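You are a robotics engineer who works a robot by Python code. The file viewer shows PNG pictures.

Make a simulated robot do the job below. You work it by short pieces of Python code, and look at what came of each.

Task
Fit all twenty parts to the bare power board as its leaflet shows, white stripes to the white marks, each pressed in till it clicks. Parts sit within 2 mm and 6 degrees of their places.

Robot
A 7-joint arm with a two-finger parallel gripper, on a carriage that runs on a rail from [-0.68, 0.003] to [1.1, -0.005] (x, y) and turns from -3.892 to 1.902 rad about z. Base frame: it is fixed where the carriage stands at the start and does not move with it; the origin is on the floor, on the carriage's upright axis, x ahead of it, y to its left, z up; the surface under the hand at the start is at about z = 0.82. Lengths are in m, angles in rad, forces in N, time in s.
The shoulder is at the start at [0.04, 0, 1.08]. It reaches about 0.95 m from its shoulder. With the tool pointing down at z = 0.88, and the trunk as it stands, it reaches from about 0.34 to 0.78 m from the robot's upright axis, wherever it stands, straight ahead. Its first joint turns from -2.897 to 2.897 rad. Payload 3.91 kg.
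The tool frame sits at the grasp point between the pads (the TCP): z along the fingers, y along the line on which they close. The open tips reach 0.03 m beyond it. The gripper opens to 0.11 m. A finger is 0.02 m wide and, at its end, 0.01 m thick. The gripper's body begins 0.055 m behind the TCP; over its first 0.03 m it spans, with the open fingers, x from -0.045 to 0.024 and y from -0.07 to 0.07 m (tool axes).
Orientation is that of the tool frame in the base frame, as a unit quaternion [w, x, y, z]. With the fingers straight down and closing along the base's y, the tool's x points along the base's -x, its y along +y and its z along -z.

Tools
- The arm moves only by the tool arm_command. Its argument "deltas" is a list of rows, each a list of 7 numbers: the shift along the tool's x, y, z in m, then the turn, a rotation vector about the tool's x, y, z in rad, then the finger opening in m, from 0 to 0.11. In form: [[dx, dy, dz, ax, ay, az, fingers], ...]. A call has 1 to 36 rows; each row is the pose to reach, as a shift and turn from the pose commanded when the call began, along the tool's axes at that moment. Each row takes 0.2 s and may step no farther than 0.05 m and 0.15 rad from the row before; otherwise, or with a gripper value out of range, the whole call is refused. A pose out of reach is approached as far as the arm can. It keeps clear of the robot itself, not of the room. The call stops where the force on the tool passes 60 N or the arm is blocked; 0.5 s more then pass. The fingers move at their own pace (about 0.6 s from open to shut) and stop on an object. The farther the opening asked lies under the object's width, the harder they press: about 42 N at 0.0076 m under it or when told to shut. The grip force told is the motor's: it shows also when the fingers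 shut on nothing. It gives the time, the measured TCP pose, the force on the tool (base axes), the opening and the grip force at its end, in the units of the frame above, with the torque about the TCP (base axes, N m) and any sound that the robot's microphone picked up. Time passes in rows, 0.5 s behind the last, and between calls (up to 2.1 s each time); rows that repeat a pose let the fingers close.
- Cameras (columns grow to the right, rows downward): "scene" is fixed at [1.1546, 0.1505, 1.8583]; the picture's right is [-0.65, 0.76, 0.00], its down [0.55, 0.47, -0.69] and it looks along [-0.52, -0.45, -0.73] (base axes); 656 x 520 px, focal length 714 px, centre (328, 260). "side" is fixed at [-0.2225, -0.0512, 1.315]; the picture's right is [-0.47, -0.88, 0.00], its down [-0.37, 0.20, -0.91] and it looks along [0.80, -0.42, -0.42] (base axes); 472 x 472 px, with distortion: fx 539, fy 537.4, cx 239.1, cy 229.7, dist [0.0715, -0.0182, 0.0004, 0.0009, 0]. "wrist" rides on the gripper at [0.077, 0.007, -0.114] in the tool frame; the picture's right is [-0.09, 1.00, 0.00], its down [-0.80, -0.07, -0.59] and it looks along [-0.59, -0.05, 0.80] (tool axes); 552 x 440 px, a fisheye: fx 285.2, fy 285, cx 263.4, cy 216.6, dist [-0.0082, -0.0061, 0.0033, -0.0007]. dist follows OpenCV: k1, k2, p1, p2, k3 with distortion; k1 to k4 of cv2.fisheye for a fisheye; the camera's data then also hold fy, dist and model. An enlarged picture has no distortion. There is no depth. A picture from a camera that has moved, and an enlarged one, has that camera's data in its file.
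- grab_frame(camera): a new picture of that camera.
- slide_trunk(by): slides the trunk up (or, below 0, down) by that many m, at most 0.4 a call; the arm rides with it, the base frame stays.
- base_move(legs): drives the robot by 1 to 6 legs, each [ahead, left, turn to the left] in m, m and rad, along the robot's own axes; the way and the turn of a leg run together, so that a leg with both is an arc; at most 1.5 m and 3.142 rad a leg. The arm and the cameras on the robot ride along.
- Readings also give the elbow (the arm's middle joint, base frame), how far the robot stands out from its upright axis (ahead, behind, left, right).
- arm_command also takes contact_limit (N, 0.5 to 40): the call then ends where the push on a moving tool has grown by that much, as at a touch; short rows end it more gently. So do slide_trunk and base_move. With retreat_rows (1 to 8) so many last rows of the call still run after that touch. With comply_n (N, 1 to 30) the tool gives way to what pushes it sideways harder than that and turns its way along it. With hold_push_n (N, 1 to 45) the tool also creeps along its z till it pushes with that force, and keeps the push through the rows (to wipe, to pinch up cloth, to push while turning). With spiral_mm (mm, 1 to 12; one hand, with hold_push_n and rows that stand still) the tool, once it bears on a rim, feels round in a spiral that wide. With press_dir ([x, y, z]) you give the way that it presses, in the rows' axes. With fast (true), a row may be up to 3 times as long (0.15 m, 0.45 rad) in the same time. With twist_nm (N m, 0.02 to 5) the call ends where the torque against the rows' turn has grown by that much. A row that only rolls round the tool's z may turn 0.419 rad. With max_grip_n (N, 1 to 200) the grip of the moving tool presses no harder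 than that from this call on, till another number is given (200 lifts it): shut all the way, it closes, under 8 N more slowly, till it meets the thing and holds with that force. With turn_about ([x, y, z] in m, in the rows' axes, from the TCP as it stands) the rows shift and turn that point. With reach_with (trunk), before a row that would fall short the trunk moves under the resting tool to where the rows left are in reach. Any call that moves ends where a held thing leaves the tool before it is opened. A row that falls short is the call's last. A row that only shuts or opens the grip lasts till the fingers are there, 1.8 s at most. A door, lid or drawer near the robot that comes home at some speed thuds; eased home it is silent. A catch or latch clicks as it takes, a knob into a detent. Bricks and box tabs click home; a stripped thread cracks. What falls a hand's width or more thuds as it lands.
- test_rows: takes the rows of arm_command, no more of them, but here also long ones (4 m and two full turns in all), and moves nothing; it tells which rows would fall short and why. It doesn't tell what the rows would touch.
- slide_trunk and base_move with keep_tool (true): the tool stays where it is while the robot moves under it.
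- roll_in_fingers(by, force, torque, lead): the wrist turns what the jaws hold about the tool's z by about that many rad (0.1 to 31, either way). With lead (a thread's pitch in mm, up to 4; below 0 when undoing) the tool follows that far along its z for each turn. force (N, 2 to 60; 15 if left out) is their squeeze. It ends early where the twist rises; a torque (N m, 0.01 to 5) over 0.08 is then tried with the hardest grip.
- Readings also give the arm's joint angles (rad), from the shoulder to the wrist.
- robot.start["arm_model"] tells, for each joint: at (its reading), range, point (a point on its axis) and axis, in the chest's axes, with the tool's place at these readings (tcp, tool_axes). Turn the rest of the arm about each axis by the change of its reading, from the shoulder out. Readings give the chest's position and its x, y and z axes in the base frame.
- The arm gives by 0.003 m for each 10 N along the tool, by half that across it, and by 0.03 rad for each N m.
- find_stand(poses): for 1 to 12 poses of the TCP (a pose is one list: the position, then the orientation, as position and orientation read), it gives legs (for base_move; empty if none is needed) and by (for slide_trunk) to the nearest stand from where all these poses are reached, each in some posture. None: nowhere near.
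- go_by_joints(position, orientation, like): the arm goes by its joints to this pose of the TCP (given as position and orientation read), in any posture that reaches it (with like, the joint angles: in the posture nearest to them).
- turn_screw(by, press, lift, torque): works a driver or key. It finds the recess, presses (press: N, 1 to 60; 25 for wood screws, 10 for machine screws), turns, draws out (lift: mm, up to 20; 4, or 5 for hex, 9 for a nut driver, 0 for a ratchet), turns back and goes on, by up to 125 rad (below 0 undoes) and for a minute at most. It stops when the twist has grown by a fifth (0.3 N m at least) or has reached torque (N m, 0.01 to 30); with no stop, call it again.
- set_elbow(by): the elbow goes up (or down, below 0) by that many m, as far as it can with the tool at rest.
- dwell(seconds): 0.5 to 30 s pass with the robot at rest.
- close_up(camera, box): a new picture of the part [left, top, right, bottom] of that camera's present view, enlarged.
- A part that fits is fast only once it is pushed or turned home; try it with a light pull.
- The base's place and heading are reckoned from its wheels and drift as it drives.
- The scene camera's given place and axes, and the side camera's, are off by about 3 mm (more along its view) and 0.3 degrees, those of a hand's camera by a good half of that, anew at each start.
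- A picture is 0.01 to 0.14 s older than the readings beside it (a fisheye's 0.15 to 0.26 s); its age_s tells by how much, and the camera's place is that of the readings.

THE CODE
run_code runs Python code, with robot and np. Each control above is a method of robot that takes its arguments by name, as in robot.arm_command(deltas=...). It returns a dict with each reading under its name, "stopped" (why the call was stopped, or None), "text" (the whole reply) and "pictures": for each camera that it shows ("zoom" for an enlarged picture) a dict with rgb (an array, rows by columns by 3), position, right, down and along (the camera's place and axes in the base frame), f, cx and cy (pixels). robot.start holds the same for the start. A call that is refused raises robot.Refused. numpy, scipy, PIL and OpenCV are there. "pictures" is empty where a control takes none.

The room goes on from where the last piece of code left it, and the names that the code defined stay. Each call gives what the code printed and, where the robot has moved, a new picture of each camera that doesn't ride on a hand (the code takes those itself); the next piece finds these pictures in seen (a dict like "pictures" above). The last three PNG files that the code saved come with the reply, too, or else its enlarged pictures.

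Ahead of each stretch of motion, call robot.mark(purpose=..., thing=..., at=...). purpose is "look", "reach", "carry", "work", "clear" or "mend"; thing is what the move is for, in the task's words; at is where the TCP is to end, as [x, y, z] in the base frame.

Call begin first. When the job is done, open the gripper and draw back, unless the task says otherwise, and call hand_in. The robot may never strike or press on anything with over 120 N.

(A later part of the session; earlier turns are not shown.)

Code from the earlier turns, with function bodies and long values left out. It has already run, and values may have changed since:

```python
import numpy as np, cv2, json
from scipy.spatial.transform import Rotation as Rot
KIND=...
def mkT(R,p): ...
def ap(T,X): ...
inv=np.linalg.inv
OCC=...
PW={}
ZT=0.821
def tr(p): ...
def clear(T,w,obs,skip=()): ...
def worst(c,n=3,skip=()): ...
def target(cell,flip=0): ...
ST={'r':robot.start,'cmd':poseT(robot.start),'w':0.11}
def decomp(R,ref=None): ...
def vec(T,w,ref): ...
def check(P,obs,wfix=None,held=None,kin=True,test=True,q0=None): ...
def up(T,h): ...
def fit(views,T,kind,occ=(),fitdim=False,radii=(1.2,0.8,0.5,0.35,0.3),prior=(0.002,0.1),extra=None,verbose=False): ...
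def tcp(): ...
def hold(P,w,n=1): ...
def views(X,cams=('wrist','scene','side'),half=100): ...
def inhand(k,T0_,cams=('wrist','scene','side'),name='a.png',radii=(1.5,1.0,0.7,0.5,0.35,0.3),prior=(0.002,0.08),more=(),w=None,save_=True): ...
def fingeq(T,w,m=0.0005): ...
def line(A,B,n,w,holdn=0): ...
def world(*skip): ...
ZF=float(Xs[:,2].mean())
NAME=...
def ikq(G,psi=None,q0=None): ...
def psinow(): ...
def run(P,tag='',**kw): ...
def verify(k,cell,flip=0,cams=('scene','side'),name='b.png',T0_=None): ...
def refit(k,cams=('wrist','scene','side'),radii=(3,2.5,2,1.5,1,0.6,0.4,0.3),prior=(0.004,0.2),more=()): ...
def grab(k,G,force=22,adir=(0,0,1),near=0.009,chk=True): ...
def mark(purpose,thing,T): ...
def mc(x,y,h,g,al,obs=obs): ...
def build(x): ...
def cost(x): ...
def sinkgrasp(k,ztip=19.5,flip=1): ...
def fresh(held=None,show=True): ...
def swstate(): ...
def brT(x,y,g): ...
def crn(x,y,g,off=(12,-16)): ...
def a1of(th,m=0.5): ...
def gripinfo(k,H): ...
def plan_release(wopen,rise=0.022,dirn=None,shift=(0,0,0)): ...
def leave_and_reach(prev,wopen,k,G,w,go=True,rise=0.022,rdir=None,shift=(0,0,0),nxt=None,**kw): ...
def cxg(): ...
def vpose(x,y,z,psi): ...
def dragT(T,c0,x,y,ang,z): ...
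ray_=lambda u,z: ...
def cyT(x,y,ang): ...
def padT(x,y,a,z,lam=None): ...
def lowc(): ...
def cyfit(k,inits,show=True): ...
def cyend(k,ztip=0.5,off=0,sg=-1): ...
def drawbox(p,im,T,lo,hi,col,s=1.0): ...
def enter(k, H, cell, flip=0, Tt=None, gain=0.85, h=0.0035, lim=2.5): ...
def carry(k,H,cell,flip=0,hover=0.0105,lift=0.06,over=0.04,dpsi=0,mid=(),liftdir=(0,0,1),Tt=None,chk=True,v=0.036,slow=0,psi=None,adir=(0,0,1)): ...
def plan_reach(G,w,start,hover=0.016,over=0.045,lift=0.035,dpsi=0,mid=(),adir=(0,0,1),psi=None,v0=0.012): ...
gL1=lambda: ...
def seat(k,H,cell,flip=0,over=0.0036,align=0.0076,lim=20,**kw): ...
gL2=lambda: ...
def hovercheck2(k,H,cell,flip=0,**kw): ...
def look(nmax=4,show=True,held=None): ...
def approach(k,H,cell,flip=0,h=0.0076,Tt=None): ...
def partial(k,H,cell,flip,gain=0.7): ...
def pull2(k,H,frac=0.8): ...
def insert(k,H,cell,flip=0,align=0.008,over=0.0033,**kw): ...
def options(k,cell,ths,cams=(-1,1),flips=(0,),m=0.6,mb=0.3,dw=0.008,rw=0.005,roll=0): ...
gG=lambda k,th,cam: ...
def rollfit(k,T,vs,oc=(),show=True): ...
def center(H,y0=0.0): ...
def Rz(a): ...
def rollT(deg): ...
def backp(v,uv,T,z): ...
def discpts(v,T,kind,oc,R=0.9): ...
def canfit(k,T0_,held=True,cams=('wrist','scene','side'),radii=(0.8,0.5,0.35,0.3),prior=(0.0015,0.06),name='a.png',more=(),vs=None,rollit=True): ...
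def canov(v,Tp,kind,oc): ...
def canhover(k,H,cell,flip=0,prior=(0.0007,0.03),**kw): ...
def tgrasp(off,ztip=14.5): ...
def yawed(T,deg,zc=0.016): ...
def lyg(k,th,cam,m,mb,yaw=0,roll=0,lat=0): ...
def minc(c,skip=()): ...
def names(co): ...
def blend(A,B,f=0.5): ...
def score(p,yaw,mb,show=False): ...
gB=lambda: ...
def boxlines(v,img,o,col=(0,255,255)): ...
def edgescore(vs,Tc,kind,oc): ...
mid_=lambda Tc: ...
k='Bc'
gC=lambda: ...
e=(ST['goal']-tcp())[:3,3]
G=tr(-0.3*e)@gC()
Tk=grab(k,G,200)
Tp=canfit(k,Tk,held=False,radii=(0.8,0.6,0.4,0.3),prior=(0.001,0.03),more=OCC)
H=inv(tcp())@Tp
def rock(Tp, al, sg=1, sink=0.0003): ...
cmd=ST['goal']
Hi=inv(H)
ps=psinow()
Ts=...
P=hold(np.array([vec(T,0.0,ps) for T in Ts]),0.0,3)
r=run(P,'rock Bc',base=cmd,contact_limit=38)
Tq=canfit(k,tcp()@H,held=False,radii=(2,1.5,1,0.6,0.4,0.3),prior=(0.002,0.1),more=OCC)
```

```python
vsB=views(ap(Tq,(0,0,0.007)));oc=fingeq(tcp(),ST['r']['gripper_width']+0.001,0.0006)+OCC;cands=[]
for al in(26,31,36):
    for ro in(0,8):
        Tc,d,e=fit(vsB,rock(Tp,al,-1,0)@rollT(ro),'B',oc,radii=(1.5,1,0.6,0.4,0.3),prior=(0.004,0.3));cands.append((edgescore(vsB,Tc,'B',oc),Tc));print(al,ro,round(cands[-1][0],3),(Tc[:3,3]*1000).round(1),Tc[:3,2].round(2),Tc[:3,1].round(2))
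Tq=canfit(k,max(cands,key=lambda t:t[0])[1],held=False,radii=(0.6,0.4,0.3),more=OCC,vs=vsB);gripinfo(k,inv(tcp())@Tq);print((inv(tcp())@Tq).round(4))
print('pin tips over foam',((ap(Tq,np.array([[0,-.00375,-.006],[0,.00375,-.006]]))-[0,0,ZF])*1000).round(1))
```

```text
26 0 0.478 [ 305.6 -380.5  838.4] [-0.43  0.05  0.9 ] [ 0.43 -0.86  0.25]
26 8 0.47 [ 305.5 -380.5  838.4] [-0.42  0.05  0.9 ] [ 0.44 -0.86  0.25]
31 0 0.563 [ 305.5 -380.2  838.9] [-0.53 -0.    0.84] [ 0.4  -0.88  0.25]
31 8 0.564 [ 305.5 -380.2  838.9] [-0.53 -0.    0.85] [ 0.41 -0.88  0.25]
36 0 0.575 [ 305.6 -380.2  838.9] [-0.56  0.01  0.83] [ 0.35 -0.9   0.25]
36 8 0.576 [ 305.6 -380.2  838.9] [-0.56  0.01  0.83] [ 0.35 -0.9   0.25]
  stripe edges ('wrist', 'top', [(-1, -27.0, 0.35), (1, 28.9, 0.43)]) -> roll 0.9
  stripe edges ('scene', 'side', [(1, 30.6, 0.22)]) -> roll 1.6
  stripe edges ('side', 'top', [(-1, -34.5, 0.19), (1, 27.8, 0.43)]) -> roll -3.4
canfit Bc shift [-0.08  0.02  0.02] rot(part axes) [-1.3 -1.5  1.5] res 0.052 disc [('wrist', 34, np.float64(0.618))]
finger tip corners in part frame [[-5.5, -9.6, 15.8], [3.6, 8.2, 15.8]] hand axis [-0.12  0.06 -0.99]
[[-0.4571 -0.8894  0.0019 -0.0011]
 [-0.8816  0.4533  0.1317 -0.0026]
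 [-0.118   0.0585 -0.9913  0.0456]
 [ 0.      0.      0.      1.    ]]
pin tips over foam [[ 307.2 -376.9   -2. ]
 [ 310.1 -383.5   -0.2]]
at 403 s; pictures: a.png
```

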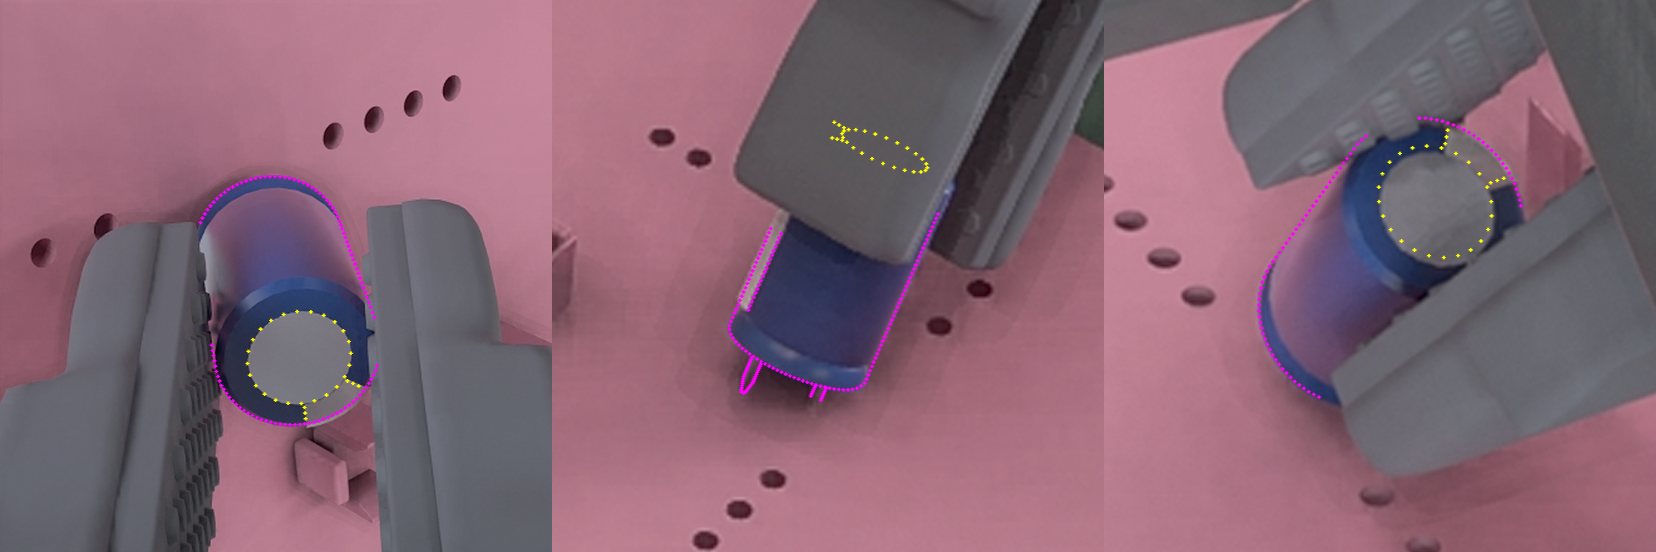

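```python
an=np.radians(np.arange(0,360,2.));rim=ap(Tq,np.c_[np.cos(an),np.sin(an),0*an]*0.0077);e=rim[rim[:,2].argmin()];print(e)
def about(T,e,deg): return tr(e)@mkT(Rot.from_rotvec([0,np.radians(deg),0]).as_matrix(),(0,0,0))@tr(-e)@T
cmd=ST['goal'];T=tcp();ps=psinow()
for d in(-8,-11,-14): print(d,worst(clear(about(T,e,d),0.0145,world()),3),((ap(about(Tq,e,d),np.array([[0,-.00375,-.006],[0,.00375,-.006]]))[:,2]-ZF)*1000).round(1))
Ts=[up(about(cmd,e,d),dz) for d,dz in((-2,0.0003),(-6,0.0006),(-9.5,0.0009),(-11,0.001))]
P=hold(np.array([vec(T_,0.0,ps) for T_ in Ts]),0.0,3)
mark('mend',NAME['B'],Ts[-1]);r=run(P,'rock Bc',base=cmd,contact_limit=25)
Hq=inv(T)@Tq;look(held=(k,Hq));vsB=views(ap(tcp()@Hq,(0,0,0.007)));oc=fingeq(tcp(),ST['r']['gripper_width']+0.001,0.0006)+OCC;cands=[]
for d in(-8,-11,-15,-18):
    Tc,_,_=fit(vsB,about(Tq,e,d),'B',oc,radii=(1.5,1,0.6,0.4,0.3),prior=(0.004,0.3));cands.append((edgescore(vsB,Tc,'B',oc),Tc));print(d,round(cands[-1][0],3),(Tc[:3,3]*1000).round(1),Tc[:3,2].round(2),Tc[:3,1].round(2))
Tq2=canfit(k,max(cands,key=lambda t:t[0])[1],held=False,radii=(0.6,0.4,0.3),more=OCC,vs=vsB);gripinfo(k,inv(tcp())@Tq2);print((inv(tcp())@Tq2).round(4))
print('pin tips over foam',((ap(Tq2,np.array([[0,-.00375,-.006],[0,.00375,-.006]]))-[0,0,ZF])*1000).round(1))
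```

```text
[ 0.299  -0.3801  0.8348]
-8 ['foam:3.6', 'foambase:13.9', 'table:17.4'] [-0.8  1.4]
-11 ['foam:2.7', 'foambase:13.0', 'table:16.5'] [-0.4  2. ]
-14 ['foam:1.9', 'foambase:12.2', 'keybed*:13.7'] [0.1 2.6]
[rock Bc] n=7 t=404.3 stop=None F=[-0.3, 0.9, 4.4] M=[0.0, -0.1, 0.0] w=14.3 g=42.0 q=[ 2.06  0.75  0.05  2.11  0.92  1.02 -1.26] ['mean force: [-0.44, 0.52, 5.2]']
seen-read [ 0.4  -2.37  0.03 -0.35 -2.76 -0.97] n 26 res 0.1 sig [0.06 0.06 0.18] 
goal-seen [ 1.23  1.42 -0.39  5.81  4.09 -2.91]
-8 0.465 [ 303.8 -381.1  841.2] [-0.69  0.03  0.73] [ 0.31 -0.89  0.33]
-11 0.462 [ 303.7 -381.1  841.2] [-0.69  0.03  0.73] [ 0.31 -0.89  0.33]
-15 0.564 [ 304.3 -381.1  840.9] [-0.77 -0.01  0.64] [ 0.3  -0.89  0.34]
-18 0.575 [ 304.2 -381.1  841. ] [-0.78 -0.02  0.63] [ 0.29 -0.89  0.34]
  stripe edges ('wrist', 'top', [(-1, -24.7, 0.41), (1, 31.1, 0.46)]) -> roll 3.2
  stripe edges ('scene', 'side', [(1, 29.9, 0.26)]) -> roll 0.9
  stripe edges ('side', 'top', [(1, 32.4, 0.32)]) -> roll 3.4
canfit Bc shift [ 0.   -0.02 -0.05] rot(part axes) [-0.2 -0.5  3.9] res 0.043 disc [('wrist', 34, np.float64(0.618))]
finger tip corners in part frame [[-5.7, -9.4, 15.7], [4.3, 7.9, 16.0]] hand axis [-0.    0.02 -1.  ]
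[[-0.5033 -0.864  -0.0159 -0.0007]
 [-0.8641  0.5032  0.0103 -0.0004]
 [-0.0009  0.0189 -0.9998  0.0459]
 [ 0.      0.      0.      1.    ]]
pin tips over foam [[ 307.6 -377.8    0.8]
 [ 310.1 -384.2    3.7]]
at 404 s; pictures: scene, side, a.png
```

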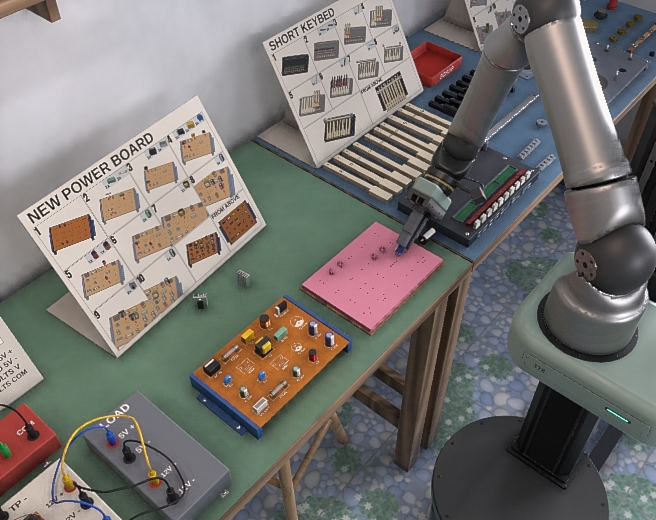

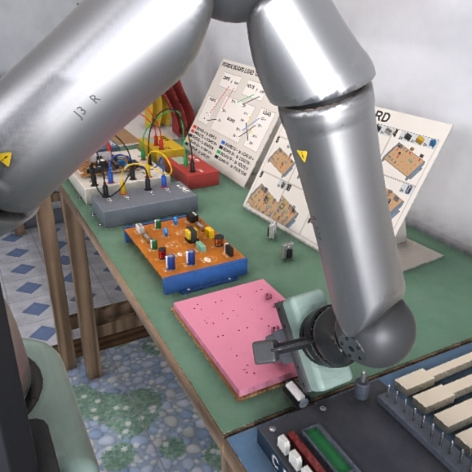

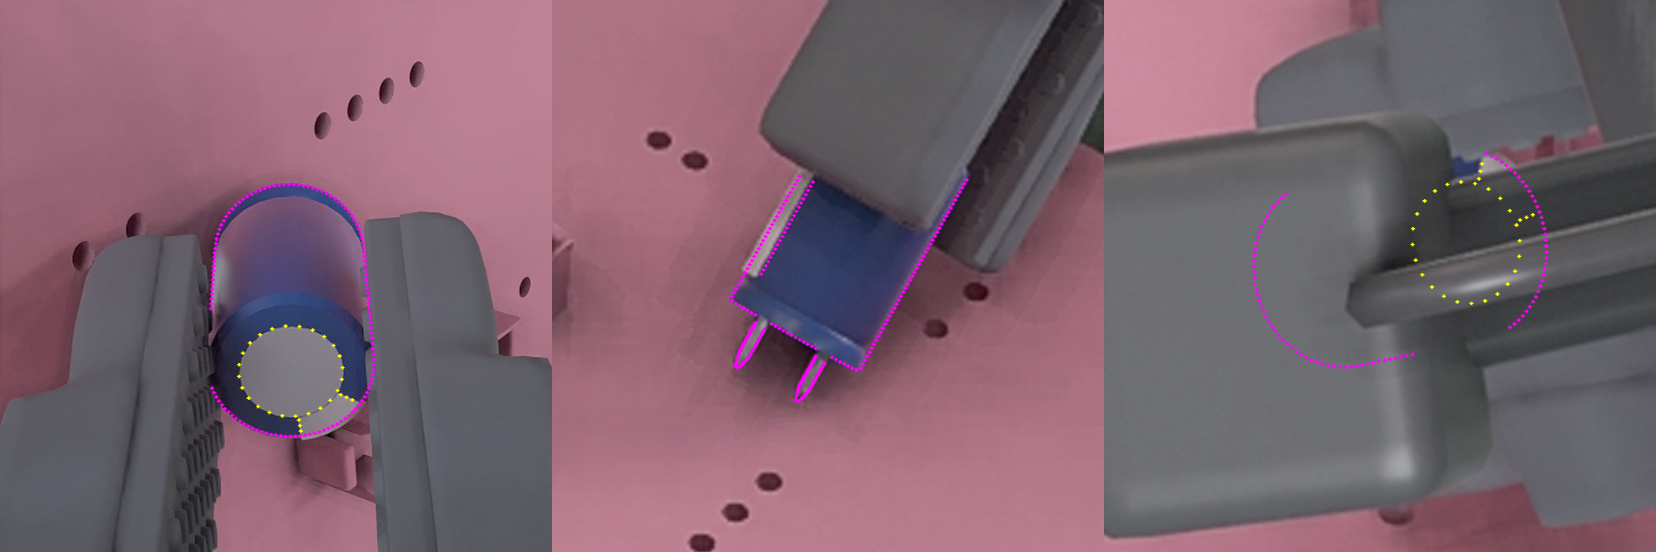

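```python
H=inv(tcp())@Tq2
P,Gp=carry(k,H,'C25a',0,lift=0.065,over=0.045,psi=1.06);print(P[:,:6].round(3)[::3],len(P))
```

```text
33 rows; held-under:4.5@29 held-board:4.5@29 held-foam:9.1@0 foam:10.9@0 Ba:13.4@29 held-fclip:17.8@0 L2:18.2@29
  ik err 0.0 margin 0.30 joint/row (np.int64(4), 10) [ 0.95  0.6   0.1   1.88 -0.07  0.68 -1.86]
  test: every row is in reach
[[ 0.288 -0.38   0.863  0.001 -0.892 -1.567]
 [ 0.309 -0.38   0.92   0.002 -0.835 -1.401]
 [ 0.352 -0.379  0.921  0.004 -0.715 -1.051]
 [ 0.396 -0.379  0.922  0.007 -0.595 -0.701]
 [ 0.439 -0.378  0.923  0.009 -0.475 -0.352]
 [ 0.483 -0.377  0.924  0.012 -0.356 -0.002]
 [ 0.526 -0.377  0.925  0.014 -0.236  0.348]
 [ 0.57  -0.376  0.926  0.017 -0.116  0.698]
 [ 0.608 -0.376  0.923  0.019 -0.009  1.009]
 [ 0.612 -0.375  0.886  0.019  0.001  1.039]
 [ 0.612 -0.375  0.882  0.019  0.001  1.039]] 33
at 404 s; pictures: scene, side
```

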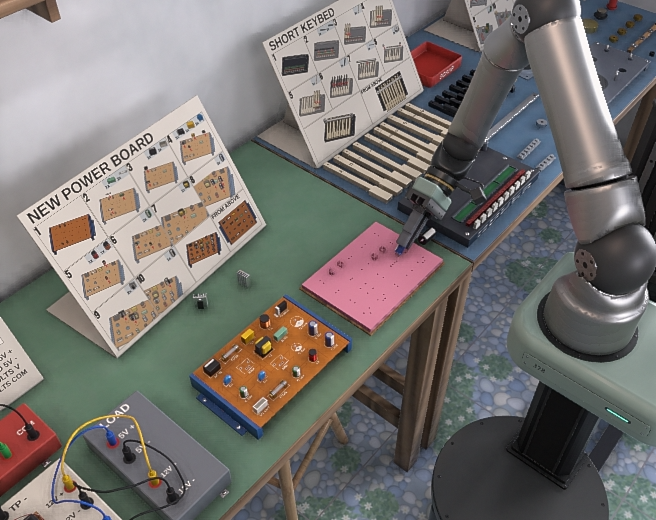

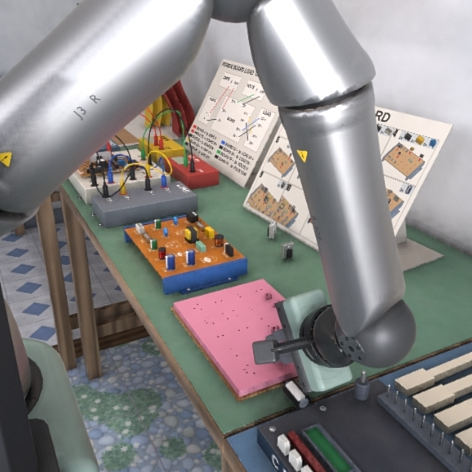

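```python
mark('carry',NAME[KIND[k]],Gp);r=run(P,'carry Bc')
H1=canhover(k,H,'C25a');gripinfo(k,H1)
```

```text
[carry Bc] n=33 t=411.0 stop=None F=[-0.1, -0.6, -0.6] M=[-0.03, 0.01, -0.01] w=14.3 g=41.8 q=[ 1.03  0.61  0.21  1.89 -0.17  0.68 -1.76] ['mean force: [-0.13, -0.43, 0.02]']
seen-read [-0.94  0.46 -2.15  0.59  2.44 -0.73] n 8 res 0.11 sig [0.11 0.08 0.1 ] 
goal-seen [-0.84 -0.44  2.29 -3.11 -1.2   8.01]
part in place frame: mm [0.8  0.59 8.21] deg [ 0.2  0.1 -0.5]
  stripe edges ('wrist', 'top', [(-1, -28.4, 0.34), (1, 28.0, 0.29)]) -> roll -0.2
  stripe edges ('scene', 'top', [(-1, -29.8, 0.34), (1, 32.0, 0.29)]) -> roll 1.1
  stripe edges ('scene', 'side', [(-1, -29.8, 0.25)]) -> roll -0.8
  stripe edges ('side', 'side', [(1, 29.2, 0.35)]) -> roll 0.2
canfit Bc shift [ 0.05  0.21 -0.06] rot(part axes) [ 0.3 -0.   0.4] res 0.058 disc [('wrist', 34, np.float64(0.617)), ('scene', 34, np.float64(0.641))]
part in place frame: mm [0.84 0.8  8.15] deg [ 0.4  0.  -0.1]
pin tips off holes [array([0.83, 0.84, 2.12]), array([0.85, 0.84, 2.18])]
finger tip corners in part frame [[-5.8, -9.5, 15.8], [4.3, 7.7, 16.1]] hand axis [-0.    0.01 -1.  ]
at 411 s; pictures: scene, side, a.png
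```

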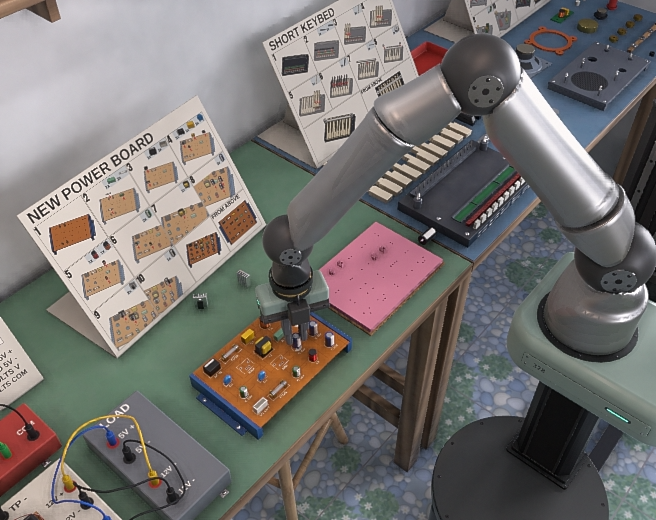

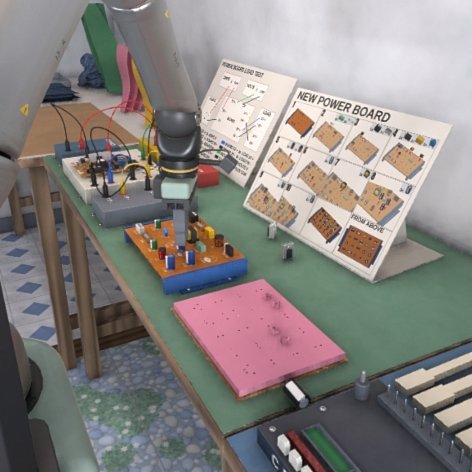

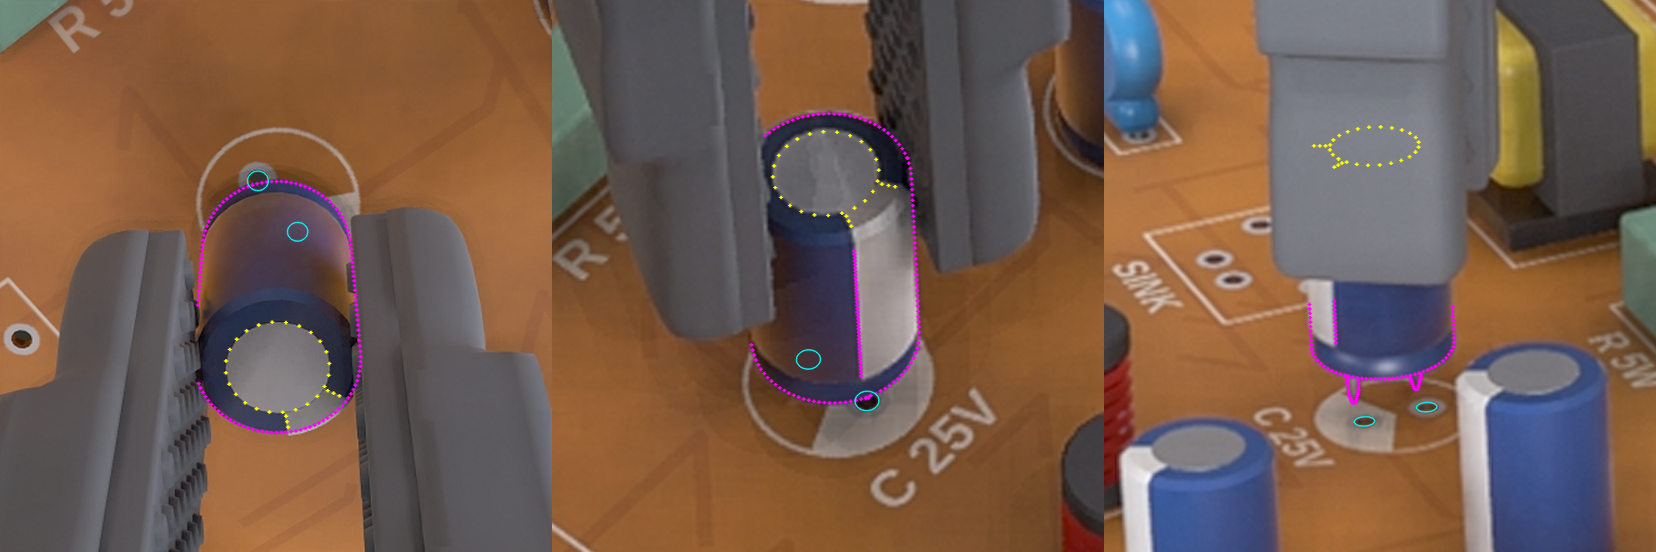

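```python
H=H1;ok=seat(k,H,'C25a',0,over=0.0032,align=0.0072,Tt=partial(k,H,'C25a',0,0.7))
```

```text
[insert Bc] n=8 t=412.8 stop=None F=[-0.6, 0.9, 10.8] M=[0.09, 0.0, 0.02] w=14.3 g=42.3 q=[ 1.03  0.63  0.21  1.88 -0.18  0.66 -1.76] ['mean force: [-0.85, 0.43, 11.2]', 'heard: snap']
11.2 N -> ease off 3.0 mm
[ease Bc] n=4 t=413.7 stop=None F=[-1.8, -1.1, 3.5] M=[0.02, 0.0, -0.03] w=14.3 g=42.2 q=[ 1.02  0.63  0.2   1.89 -0.19  0.67 -1.76] []
seen-read [-0.02  0.4  -1.86  0.52  1.29 -0.42] n 8 res 0.07 sig [0.09 0.07 0.1 ] 
goal-seen [-0.37  0.51 -0.17 -1.83 -8.31 -7.09]
part in place frame: mm [ 0.23 -0.17 -0.03] deg [0.1 0.5 0.4]
SEATED
at 414 s; pictures: scene, side, a.png
```

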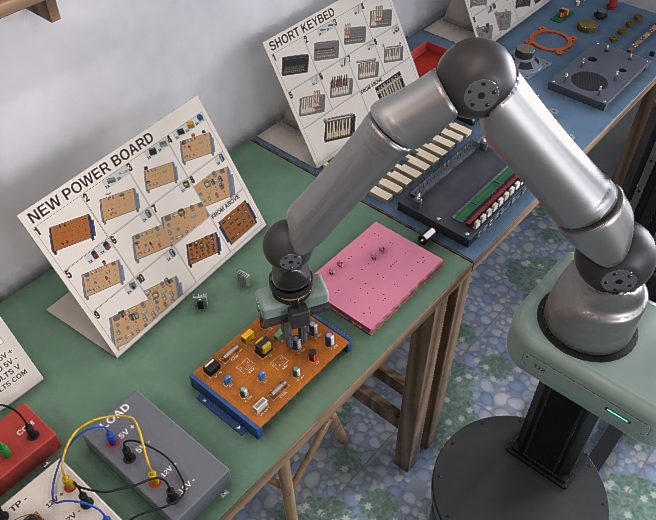

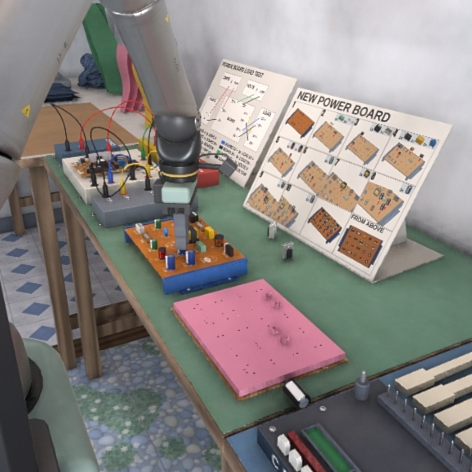

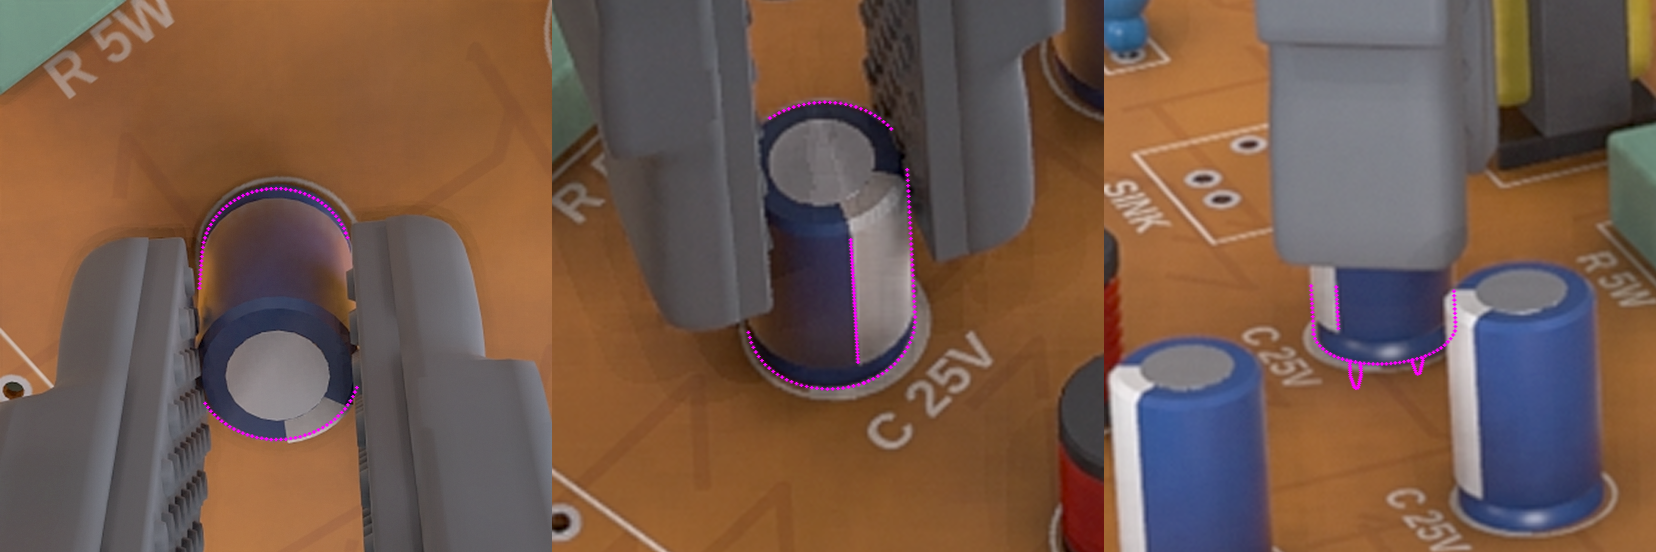

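```python
refit('Sb',cams=('scene','side'),radii=(1.5,1,0.6,0.4,0.3));import shutil;shutil.copy('a.png','b.png')
refit('Sa',cams=('scene','side'),radii=(1.5,1,0.6,0.4,0.3))
for kk,cell in(('Sa','S2'),('Sb','S1')):
  for fl in(1,-1):
    G=sinkgrasp(kk,18.5,fl);Gp=target(cell)@inv(PW[kk])@G
    print(kk,fl,'psi %.2f'%decomp(G[:3,:3])[2],worst(clear(G,0.026,world(kk)),3),ikq(G)[0],'| psi %.2f'%decomp(Gp[:3,:3])[2],worst(clear(Gp,0.016,world(kk)),3),ikq(Gp)[0][:12])
k='Sa';G=sinkgrasp(k,18.5,1)
P1,P2=leave_and_reach('Bc',0.021,k,G,0.024,go=False,rise=0.016,hover=0.013,lift=0.022,over=0.03,psi=1.65);print(P2[:,:6].round(3)[::2])
```

```text
refit Sb [0.01 0.03 0.02] [ 0.2 -0.4  0.5] 0.043
refit Sa [ 0.12 -0.05 -0.08] [-0.1  0.1  0. ] 0.03
Sa 1 psi 1.65 ['table:24.5', 'leaflet*:48.3', 'Sb:54.0'] e0.0 m0.55 j7 [ 1.46  0.99  0.55  1.36 -0.56  0.95 -2.45] | psi -0.00 ['T1:3.6', 'Gb:16.1', 'under:18.3'] e0.0 m0.78 j
Sa -1 psi -1.49 ['table:24.5', 'Sb:54.0', 'leaflet:63.8'] e0.0 m1.14 j6 [ 1.14  0.91 -0.    1.36  0.    0.87  0.34] | psi 3.14 ['T1:3.6', 'Gb:16.1', 'under:18.3'] e17.8 m0.00 
Sb 1 psi -0.78 ['table:24.5', 'leaflet:24.8', 'Sa:64.9'] e0.0 m0.95 j6 [ 1.03  1.08 -0.    1.    0.    1.05 -0.26] | psi -0.00 ['clip:12.7', 'Fa:15.9', 'under:18.4'] e0.0 m1.01 j
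Sb -1 psi 2.36 ['table:24.5', 'leaflet:24.8', 'Sa:64.9'] e0.0 m0.04 j7 [ 1.45  1.31  1.03  1.   -1.04  1.29 -2.96] | psi 3.14 ['clip:12.7', 'Fa:15.9', 'under:18.4'] e45.4 m0.00 
19 rows; Sa:7.9@15 Ba:10.8@0 R:13.4@0 under:15.4@0 board:15.4@0 L2:16.6@0 T1:20.0@0
  ik err 0.0 margin 0.44 joint/row (np.int64(7), 12) [ 1.43  0.95  0.49  1.36 -0.49  0.95 -2.49]
  test: every row is in reach
14 rows; Sa:7.9@10 T1:28.6@1 BR:33.5@4 table:37.5@10 rail:43.8@4 under:44.4@4 board:44.4@4
[[ 0.611 -0.379  0.904  0.014  0.001  1.044]
 [ 0.592 -0.438  0.904  0.01   0.001  1.237]
 [ 0.571 -0.505  0.899  0.005  0.     1.453]
 [ 0.554 -0.56   0.892  0.001  0.     1.631]
 [ 0.551 -0.567  0.868  0.     0.     1.653]
 [ 0.551 -0.567  0.864  0.     0.     1.653]
 [ 0.551 -0.567  0.864  0.     0.     1.653]]
at 414 s; pictures: scene, side, b.png, a.png
```

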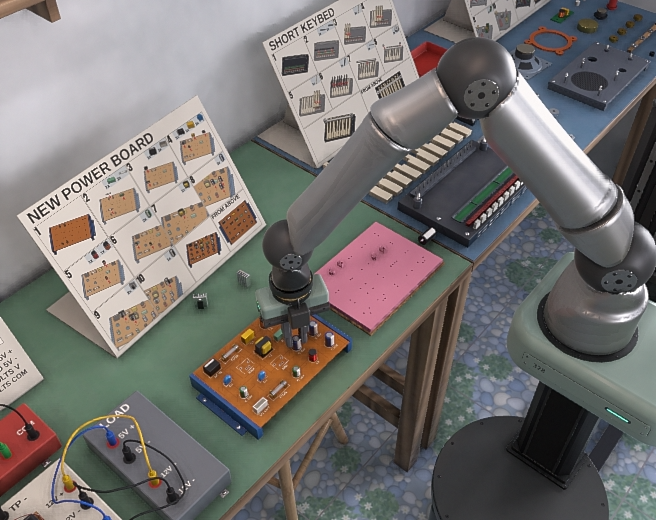

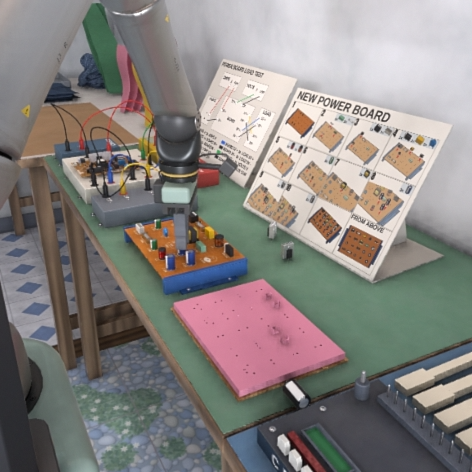

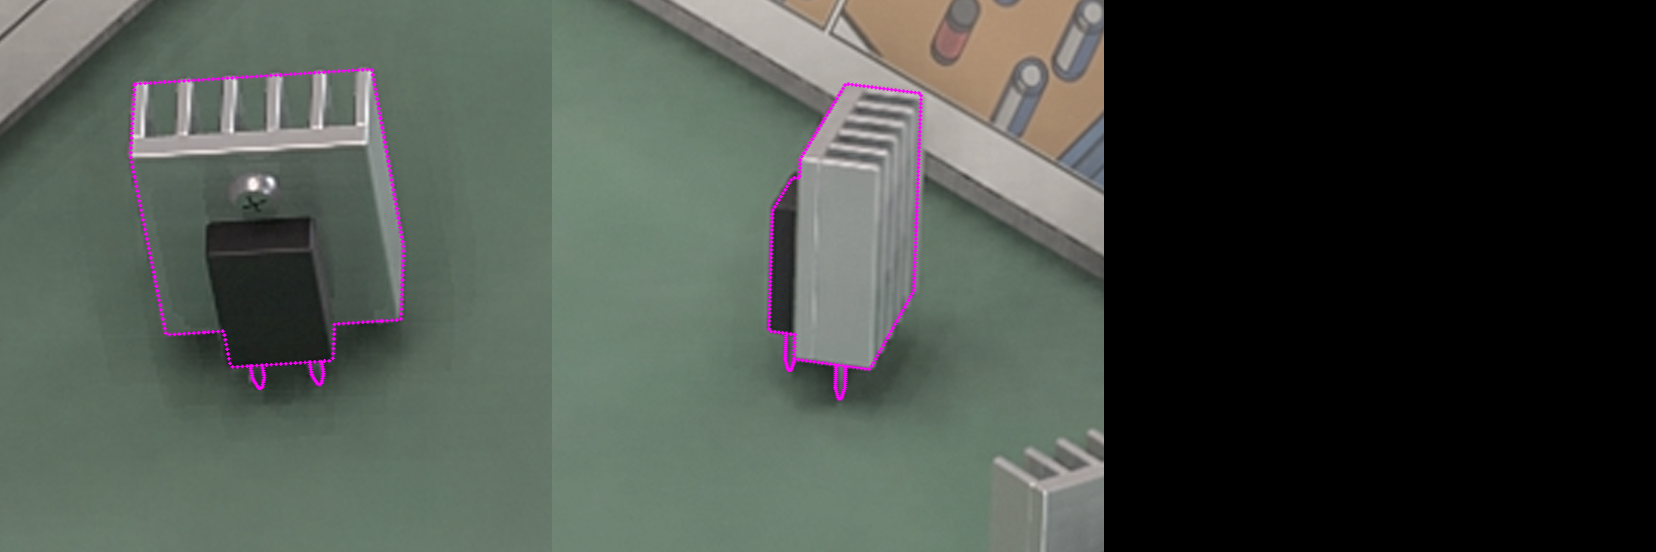

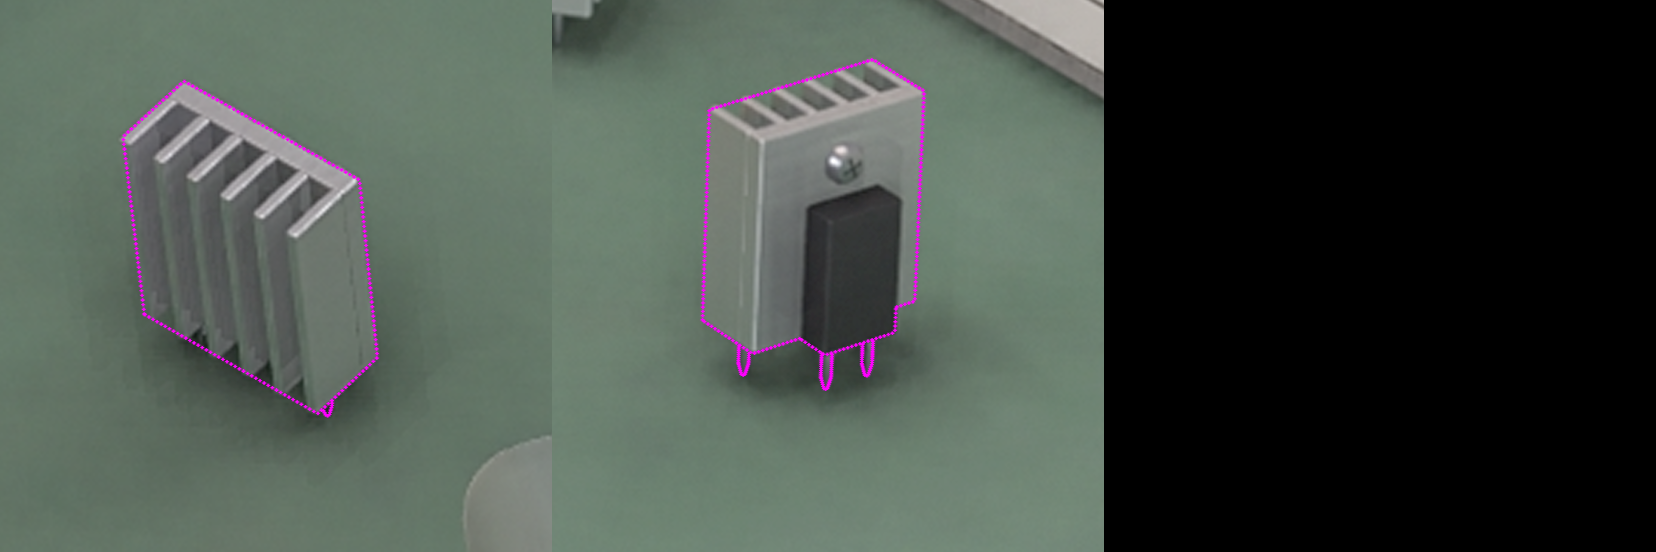

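```python
G=sinkgrasp(k,19,1)
leave_and_reach('Bc',0.021,k,G,0.024,go=True,rise=0.016,hover=0.013,lift=0.022,over=0.03,psi=1.65)
Tv,_=verify('Bc','C25a',0)
refit(k,radii=(1.5,1,0.6,0.4,0.3))
```

```text
19 rows; Sa:8.2@15 Ba:10.8@0 R:13.4@0 under:15.4@0 board:15.4@0 L2:16.6@0 T1:20.0@0
  ik err 0.0 margin 0.44 joint/row (np.int64(7), 12) [ 1.43  0.95  0.49  1.36 -0.49  0.95 -2.49]
  test: every row is in reach
14 rows; Sa:8.2@10 T1:28.6@1 table:38.0@10 rail:44.1@4 under:44.6@4 board:44.6@4 BR:46.5@4
[release] n=5 t=415.4 stop=None F=[0.8, 0.2, -0.2] M=[0.01, -0.01, -0.04] w=21.4 g=0.0 q=[ 1.03  0.6   0.21  1.89 -0.18  0.7  -1.76] []
[to Sa] n=14 t=418.4 stop=None F=[-0.1, 0.0, -0.6] M=[-0.02, -0.01, 0.05] w=23.5 g=0.1 q=[ 1.34  0.92  0.33  1.36 -0.33  0.92 -2.59] ['mean force: [0.28, -0.35, -0.01]']
seen-read [-0.05 -0.58 -0.62 -0.65 -1.03  1.03] n 2 res 0.13 sig [0.61 0.64 0.56] 
goal-seen [-3.19  0.37 -0.51 -1.55 -0.47 -6.58]
part in place frame: mm [ 0.23 -0.26  0.12] deg [-0.5 -0.   0.6]
refit Sa [ 0.69 -0.26 -0.16] [-1.1  1.5  0.9] 0.049
at 418 s; pictures: scene, side, b.png, a.png
```

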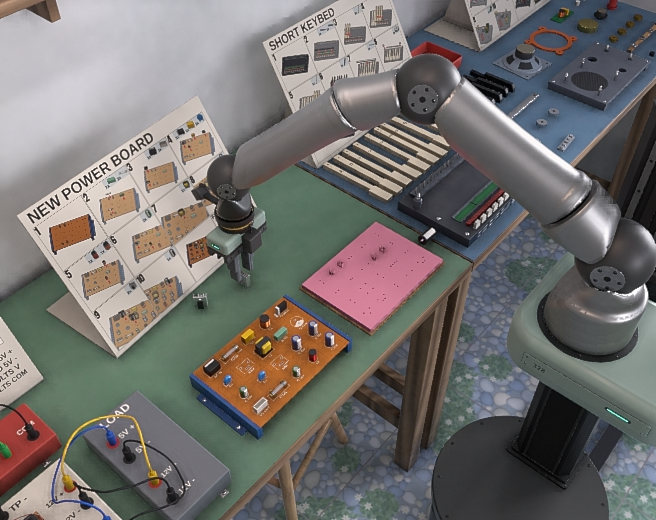

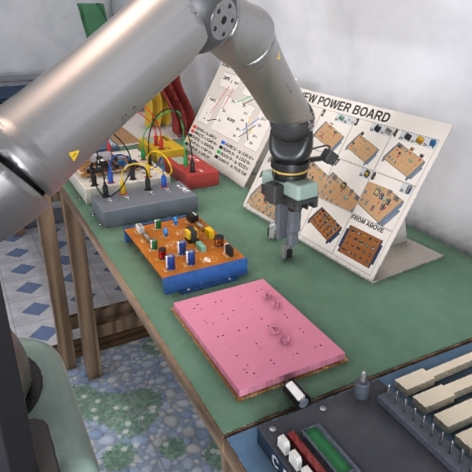

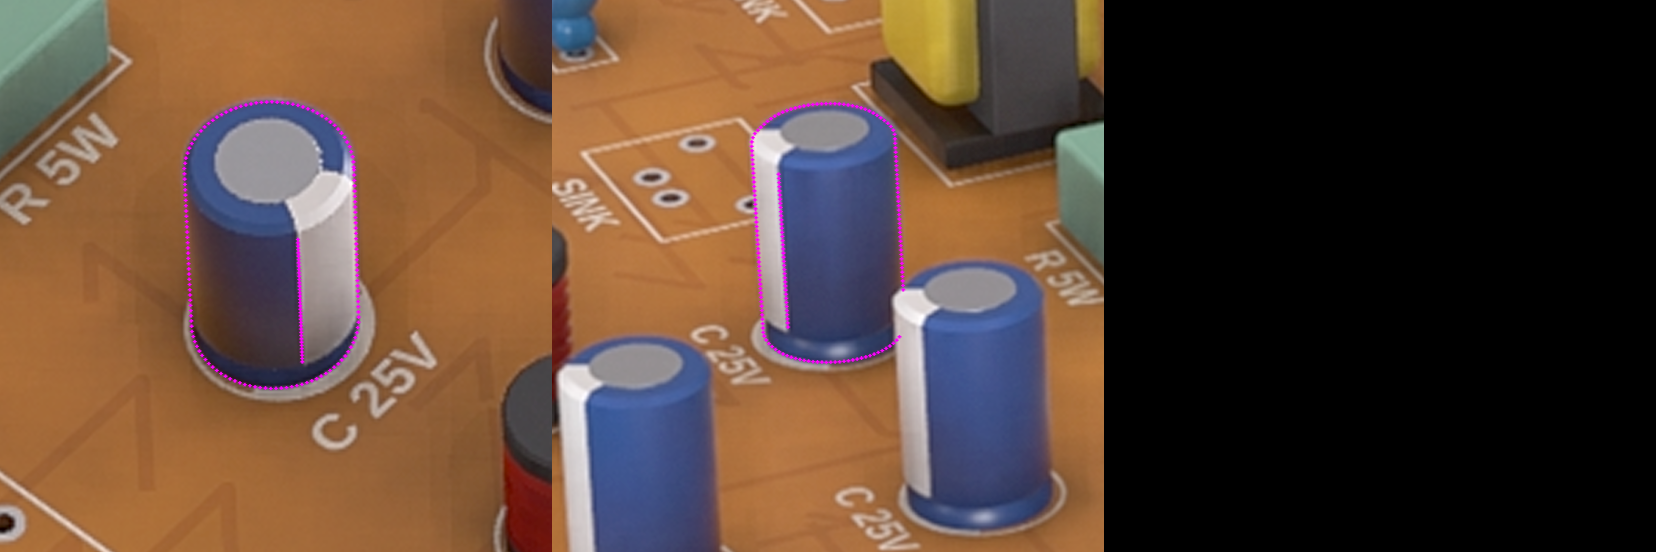

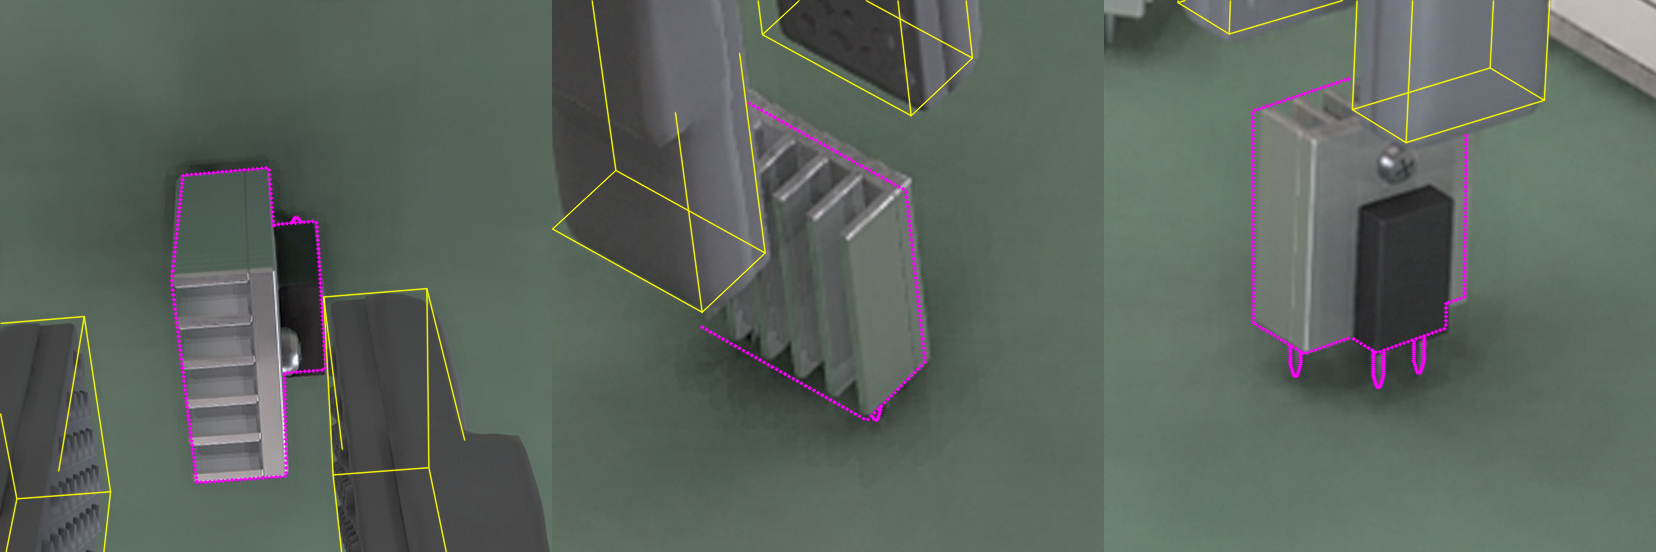

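```python
def sgrasp(k,ztip=19,flip=1):
    G=sinkgrasp(k,ztip,flip);G[:2,3]=ap(PW[k],(0,-0.0035,0.023))[:2];G[2,3]=ZT+0.006+ztip/1000+0.03;return G
G=sgrasp(k);e=(up(G,0.013)-tcp())[:3,3];print(e*1000);G=tr(-0.2*e*[1,1,0])@G
Tk=grab(k,G,200);Tp=inhand(k,Tk,radii=(1.5,1.0,0.7,0.5,0.35,0.3),prior=(0.002,0.05));H=inv(tcp())@Tp;gripinfo(k,H);print(H.round(4))
```

```text
[-2.0227  0.7798 -0.5556]
5 rows; table:25.0@3 leaflet*:48.5@3 Sb:53.6@3 board:80.6@2 under:80.6@2 foambase:90.9@3 foam:94.4@3
[grip Sa] n=6 t=420.3 stop=None F=[-0.1, -0.4, -0.3] M=[0.02, -0.03, 0.01] w=9.2 g=41.8 q=[ 1.34  0.93  0.33  1.37 -0.34  0.9  -2.6 ] ['mean force: [-0.29, -0.06, 0.59]']
seen-read [-0.42 -0.59 -0.04 -0.17  0.04  1.31] n 2 res 0.12 sig [0.61 0.64 0.54] 
goal-seen [ 1.18 -0.1   0.21 -1.49 -1.43 -1.04]
fit Sa shift [-0.24  0.71  0.05] rot(part axes, deg) [-0.4 -1.3  0.8] res 0.04
finger tip corners in part frame [[-10.2, -2.9, 18.9], [9.8, -3.2, 18.9]] hand axis [ 0.   -0.02 -1.  ]
[[-0.9999  0.0133 -0.003  -0.0001]
 [ 0.0134  0.9998 -0.0164  0.0034]
 [ 0.0027 -0.0164 -0.9999  0.0489]
 [ 0.      0.      0.      1.    ]]
at 420 s; pictures: scene, side, a.png
```

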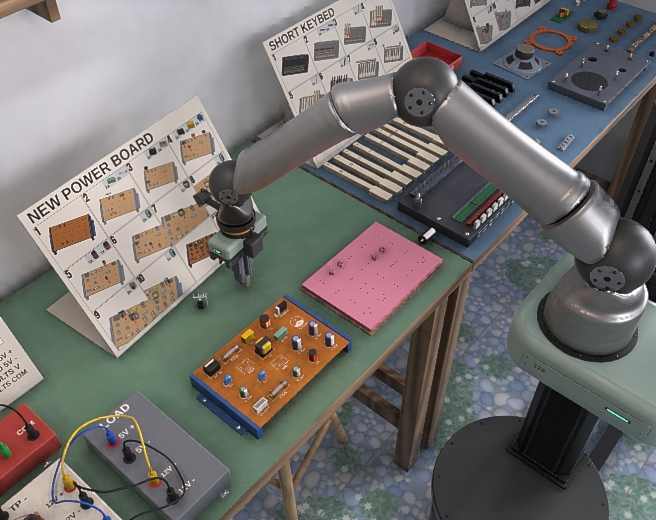

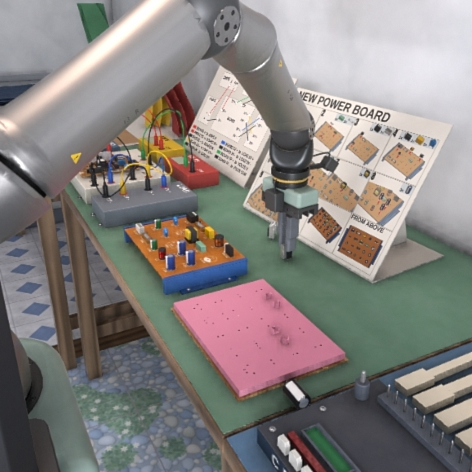

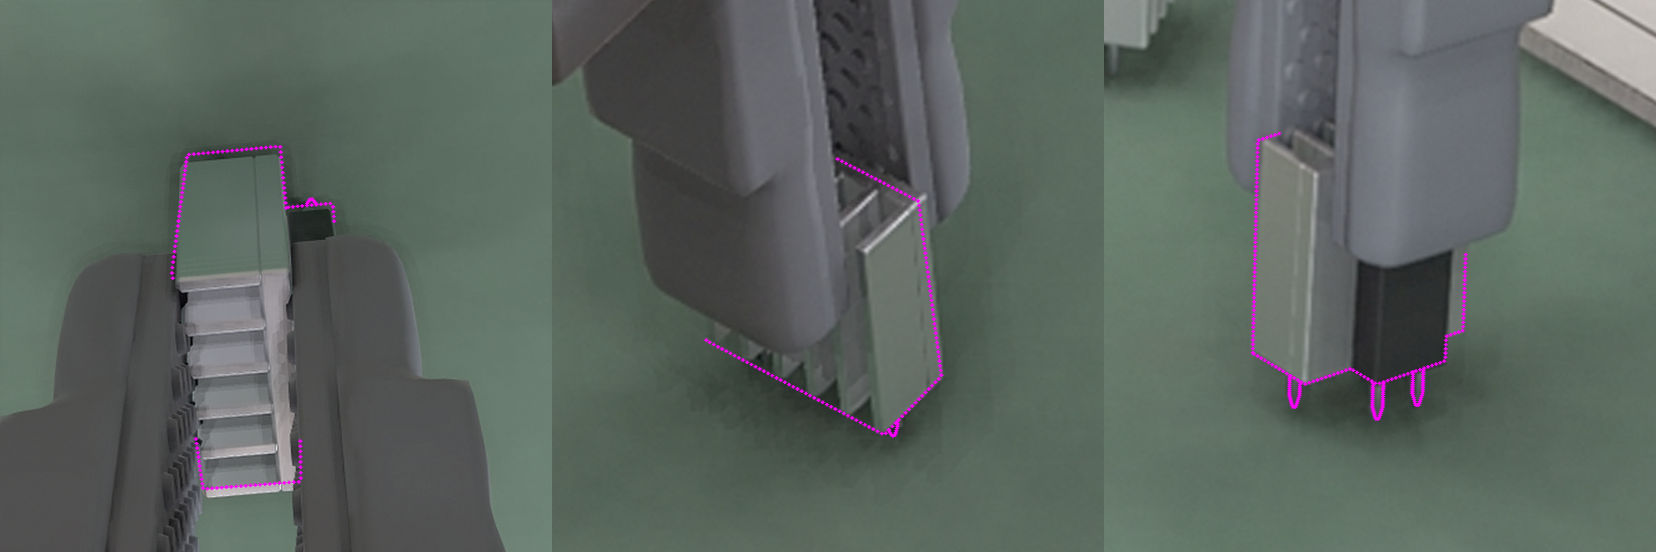

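```python
P,Gp=carry(k,H,'S2',0,lift=0.085,over=0.042,psi=0.0);print(P[:,:6].round(3)[::3])
```

```text
25 rows; held-under:4.5@21 held-board:4.5@21 held-table:8.4@0 T1:10.3@21 held-T1:18.3@18 Gb:22.0@21 Bc:25.3@21
  ik err 0.0 margin 0.42 joint/row (np.int64(7), 0) [ 0.8   0.64  0.01  1.79 -0.02  0.7  -0.77]
  test: every row is in reach
[[ 0.552 -0.566  0.859  0.001  0.001  1.67 ]
 [ 0.559 -0.553  0.933  0.     0.001  1.551]
 [ 0.581 -0.512  0.933 -0.004  0.     1.188]
 [ 0.604 -0.472  0.932 -0.007 -0.001  0.825]
 [ 0.626 -0.431  0.93  -0.011 -0.002  0.462]
 [ 0.648 -0.392  0.928 -0.015 -0.002  0.106]
 [ 0.656 -0.378  0.896 -0.016 -0.003 -0.018]
 [ 0.656 -0.378  0.885 -0.016 -0.003 -0.018]
 [ 0.656 -0.378  0.885 -0.016 -0.003 -0.018]]
at 420 s; pictures: scene, side
```

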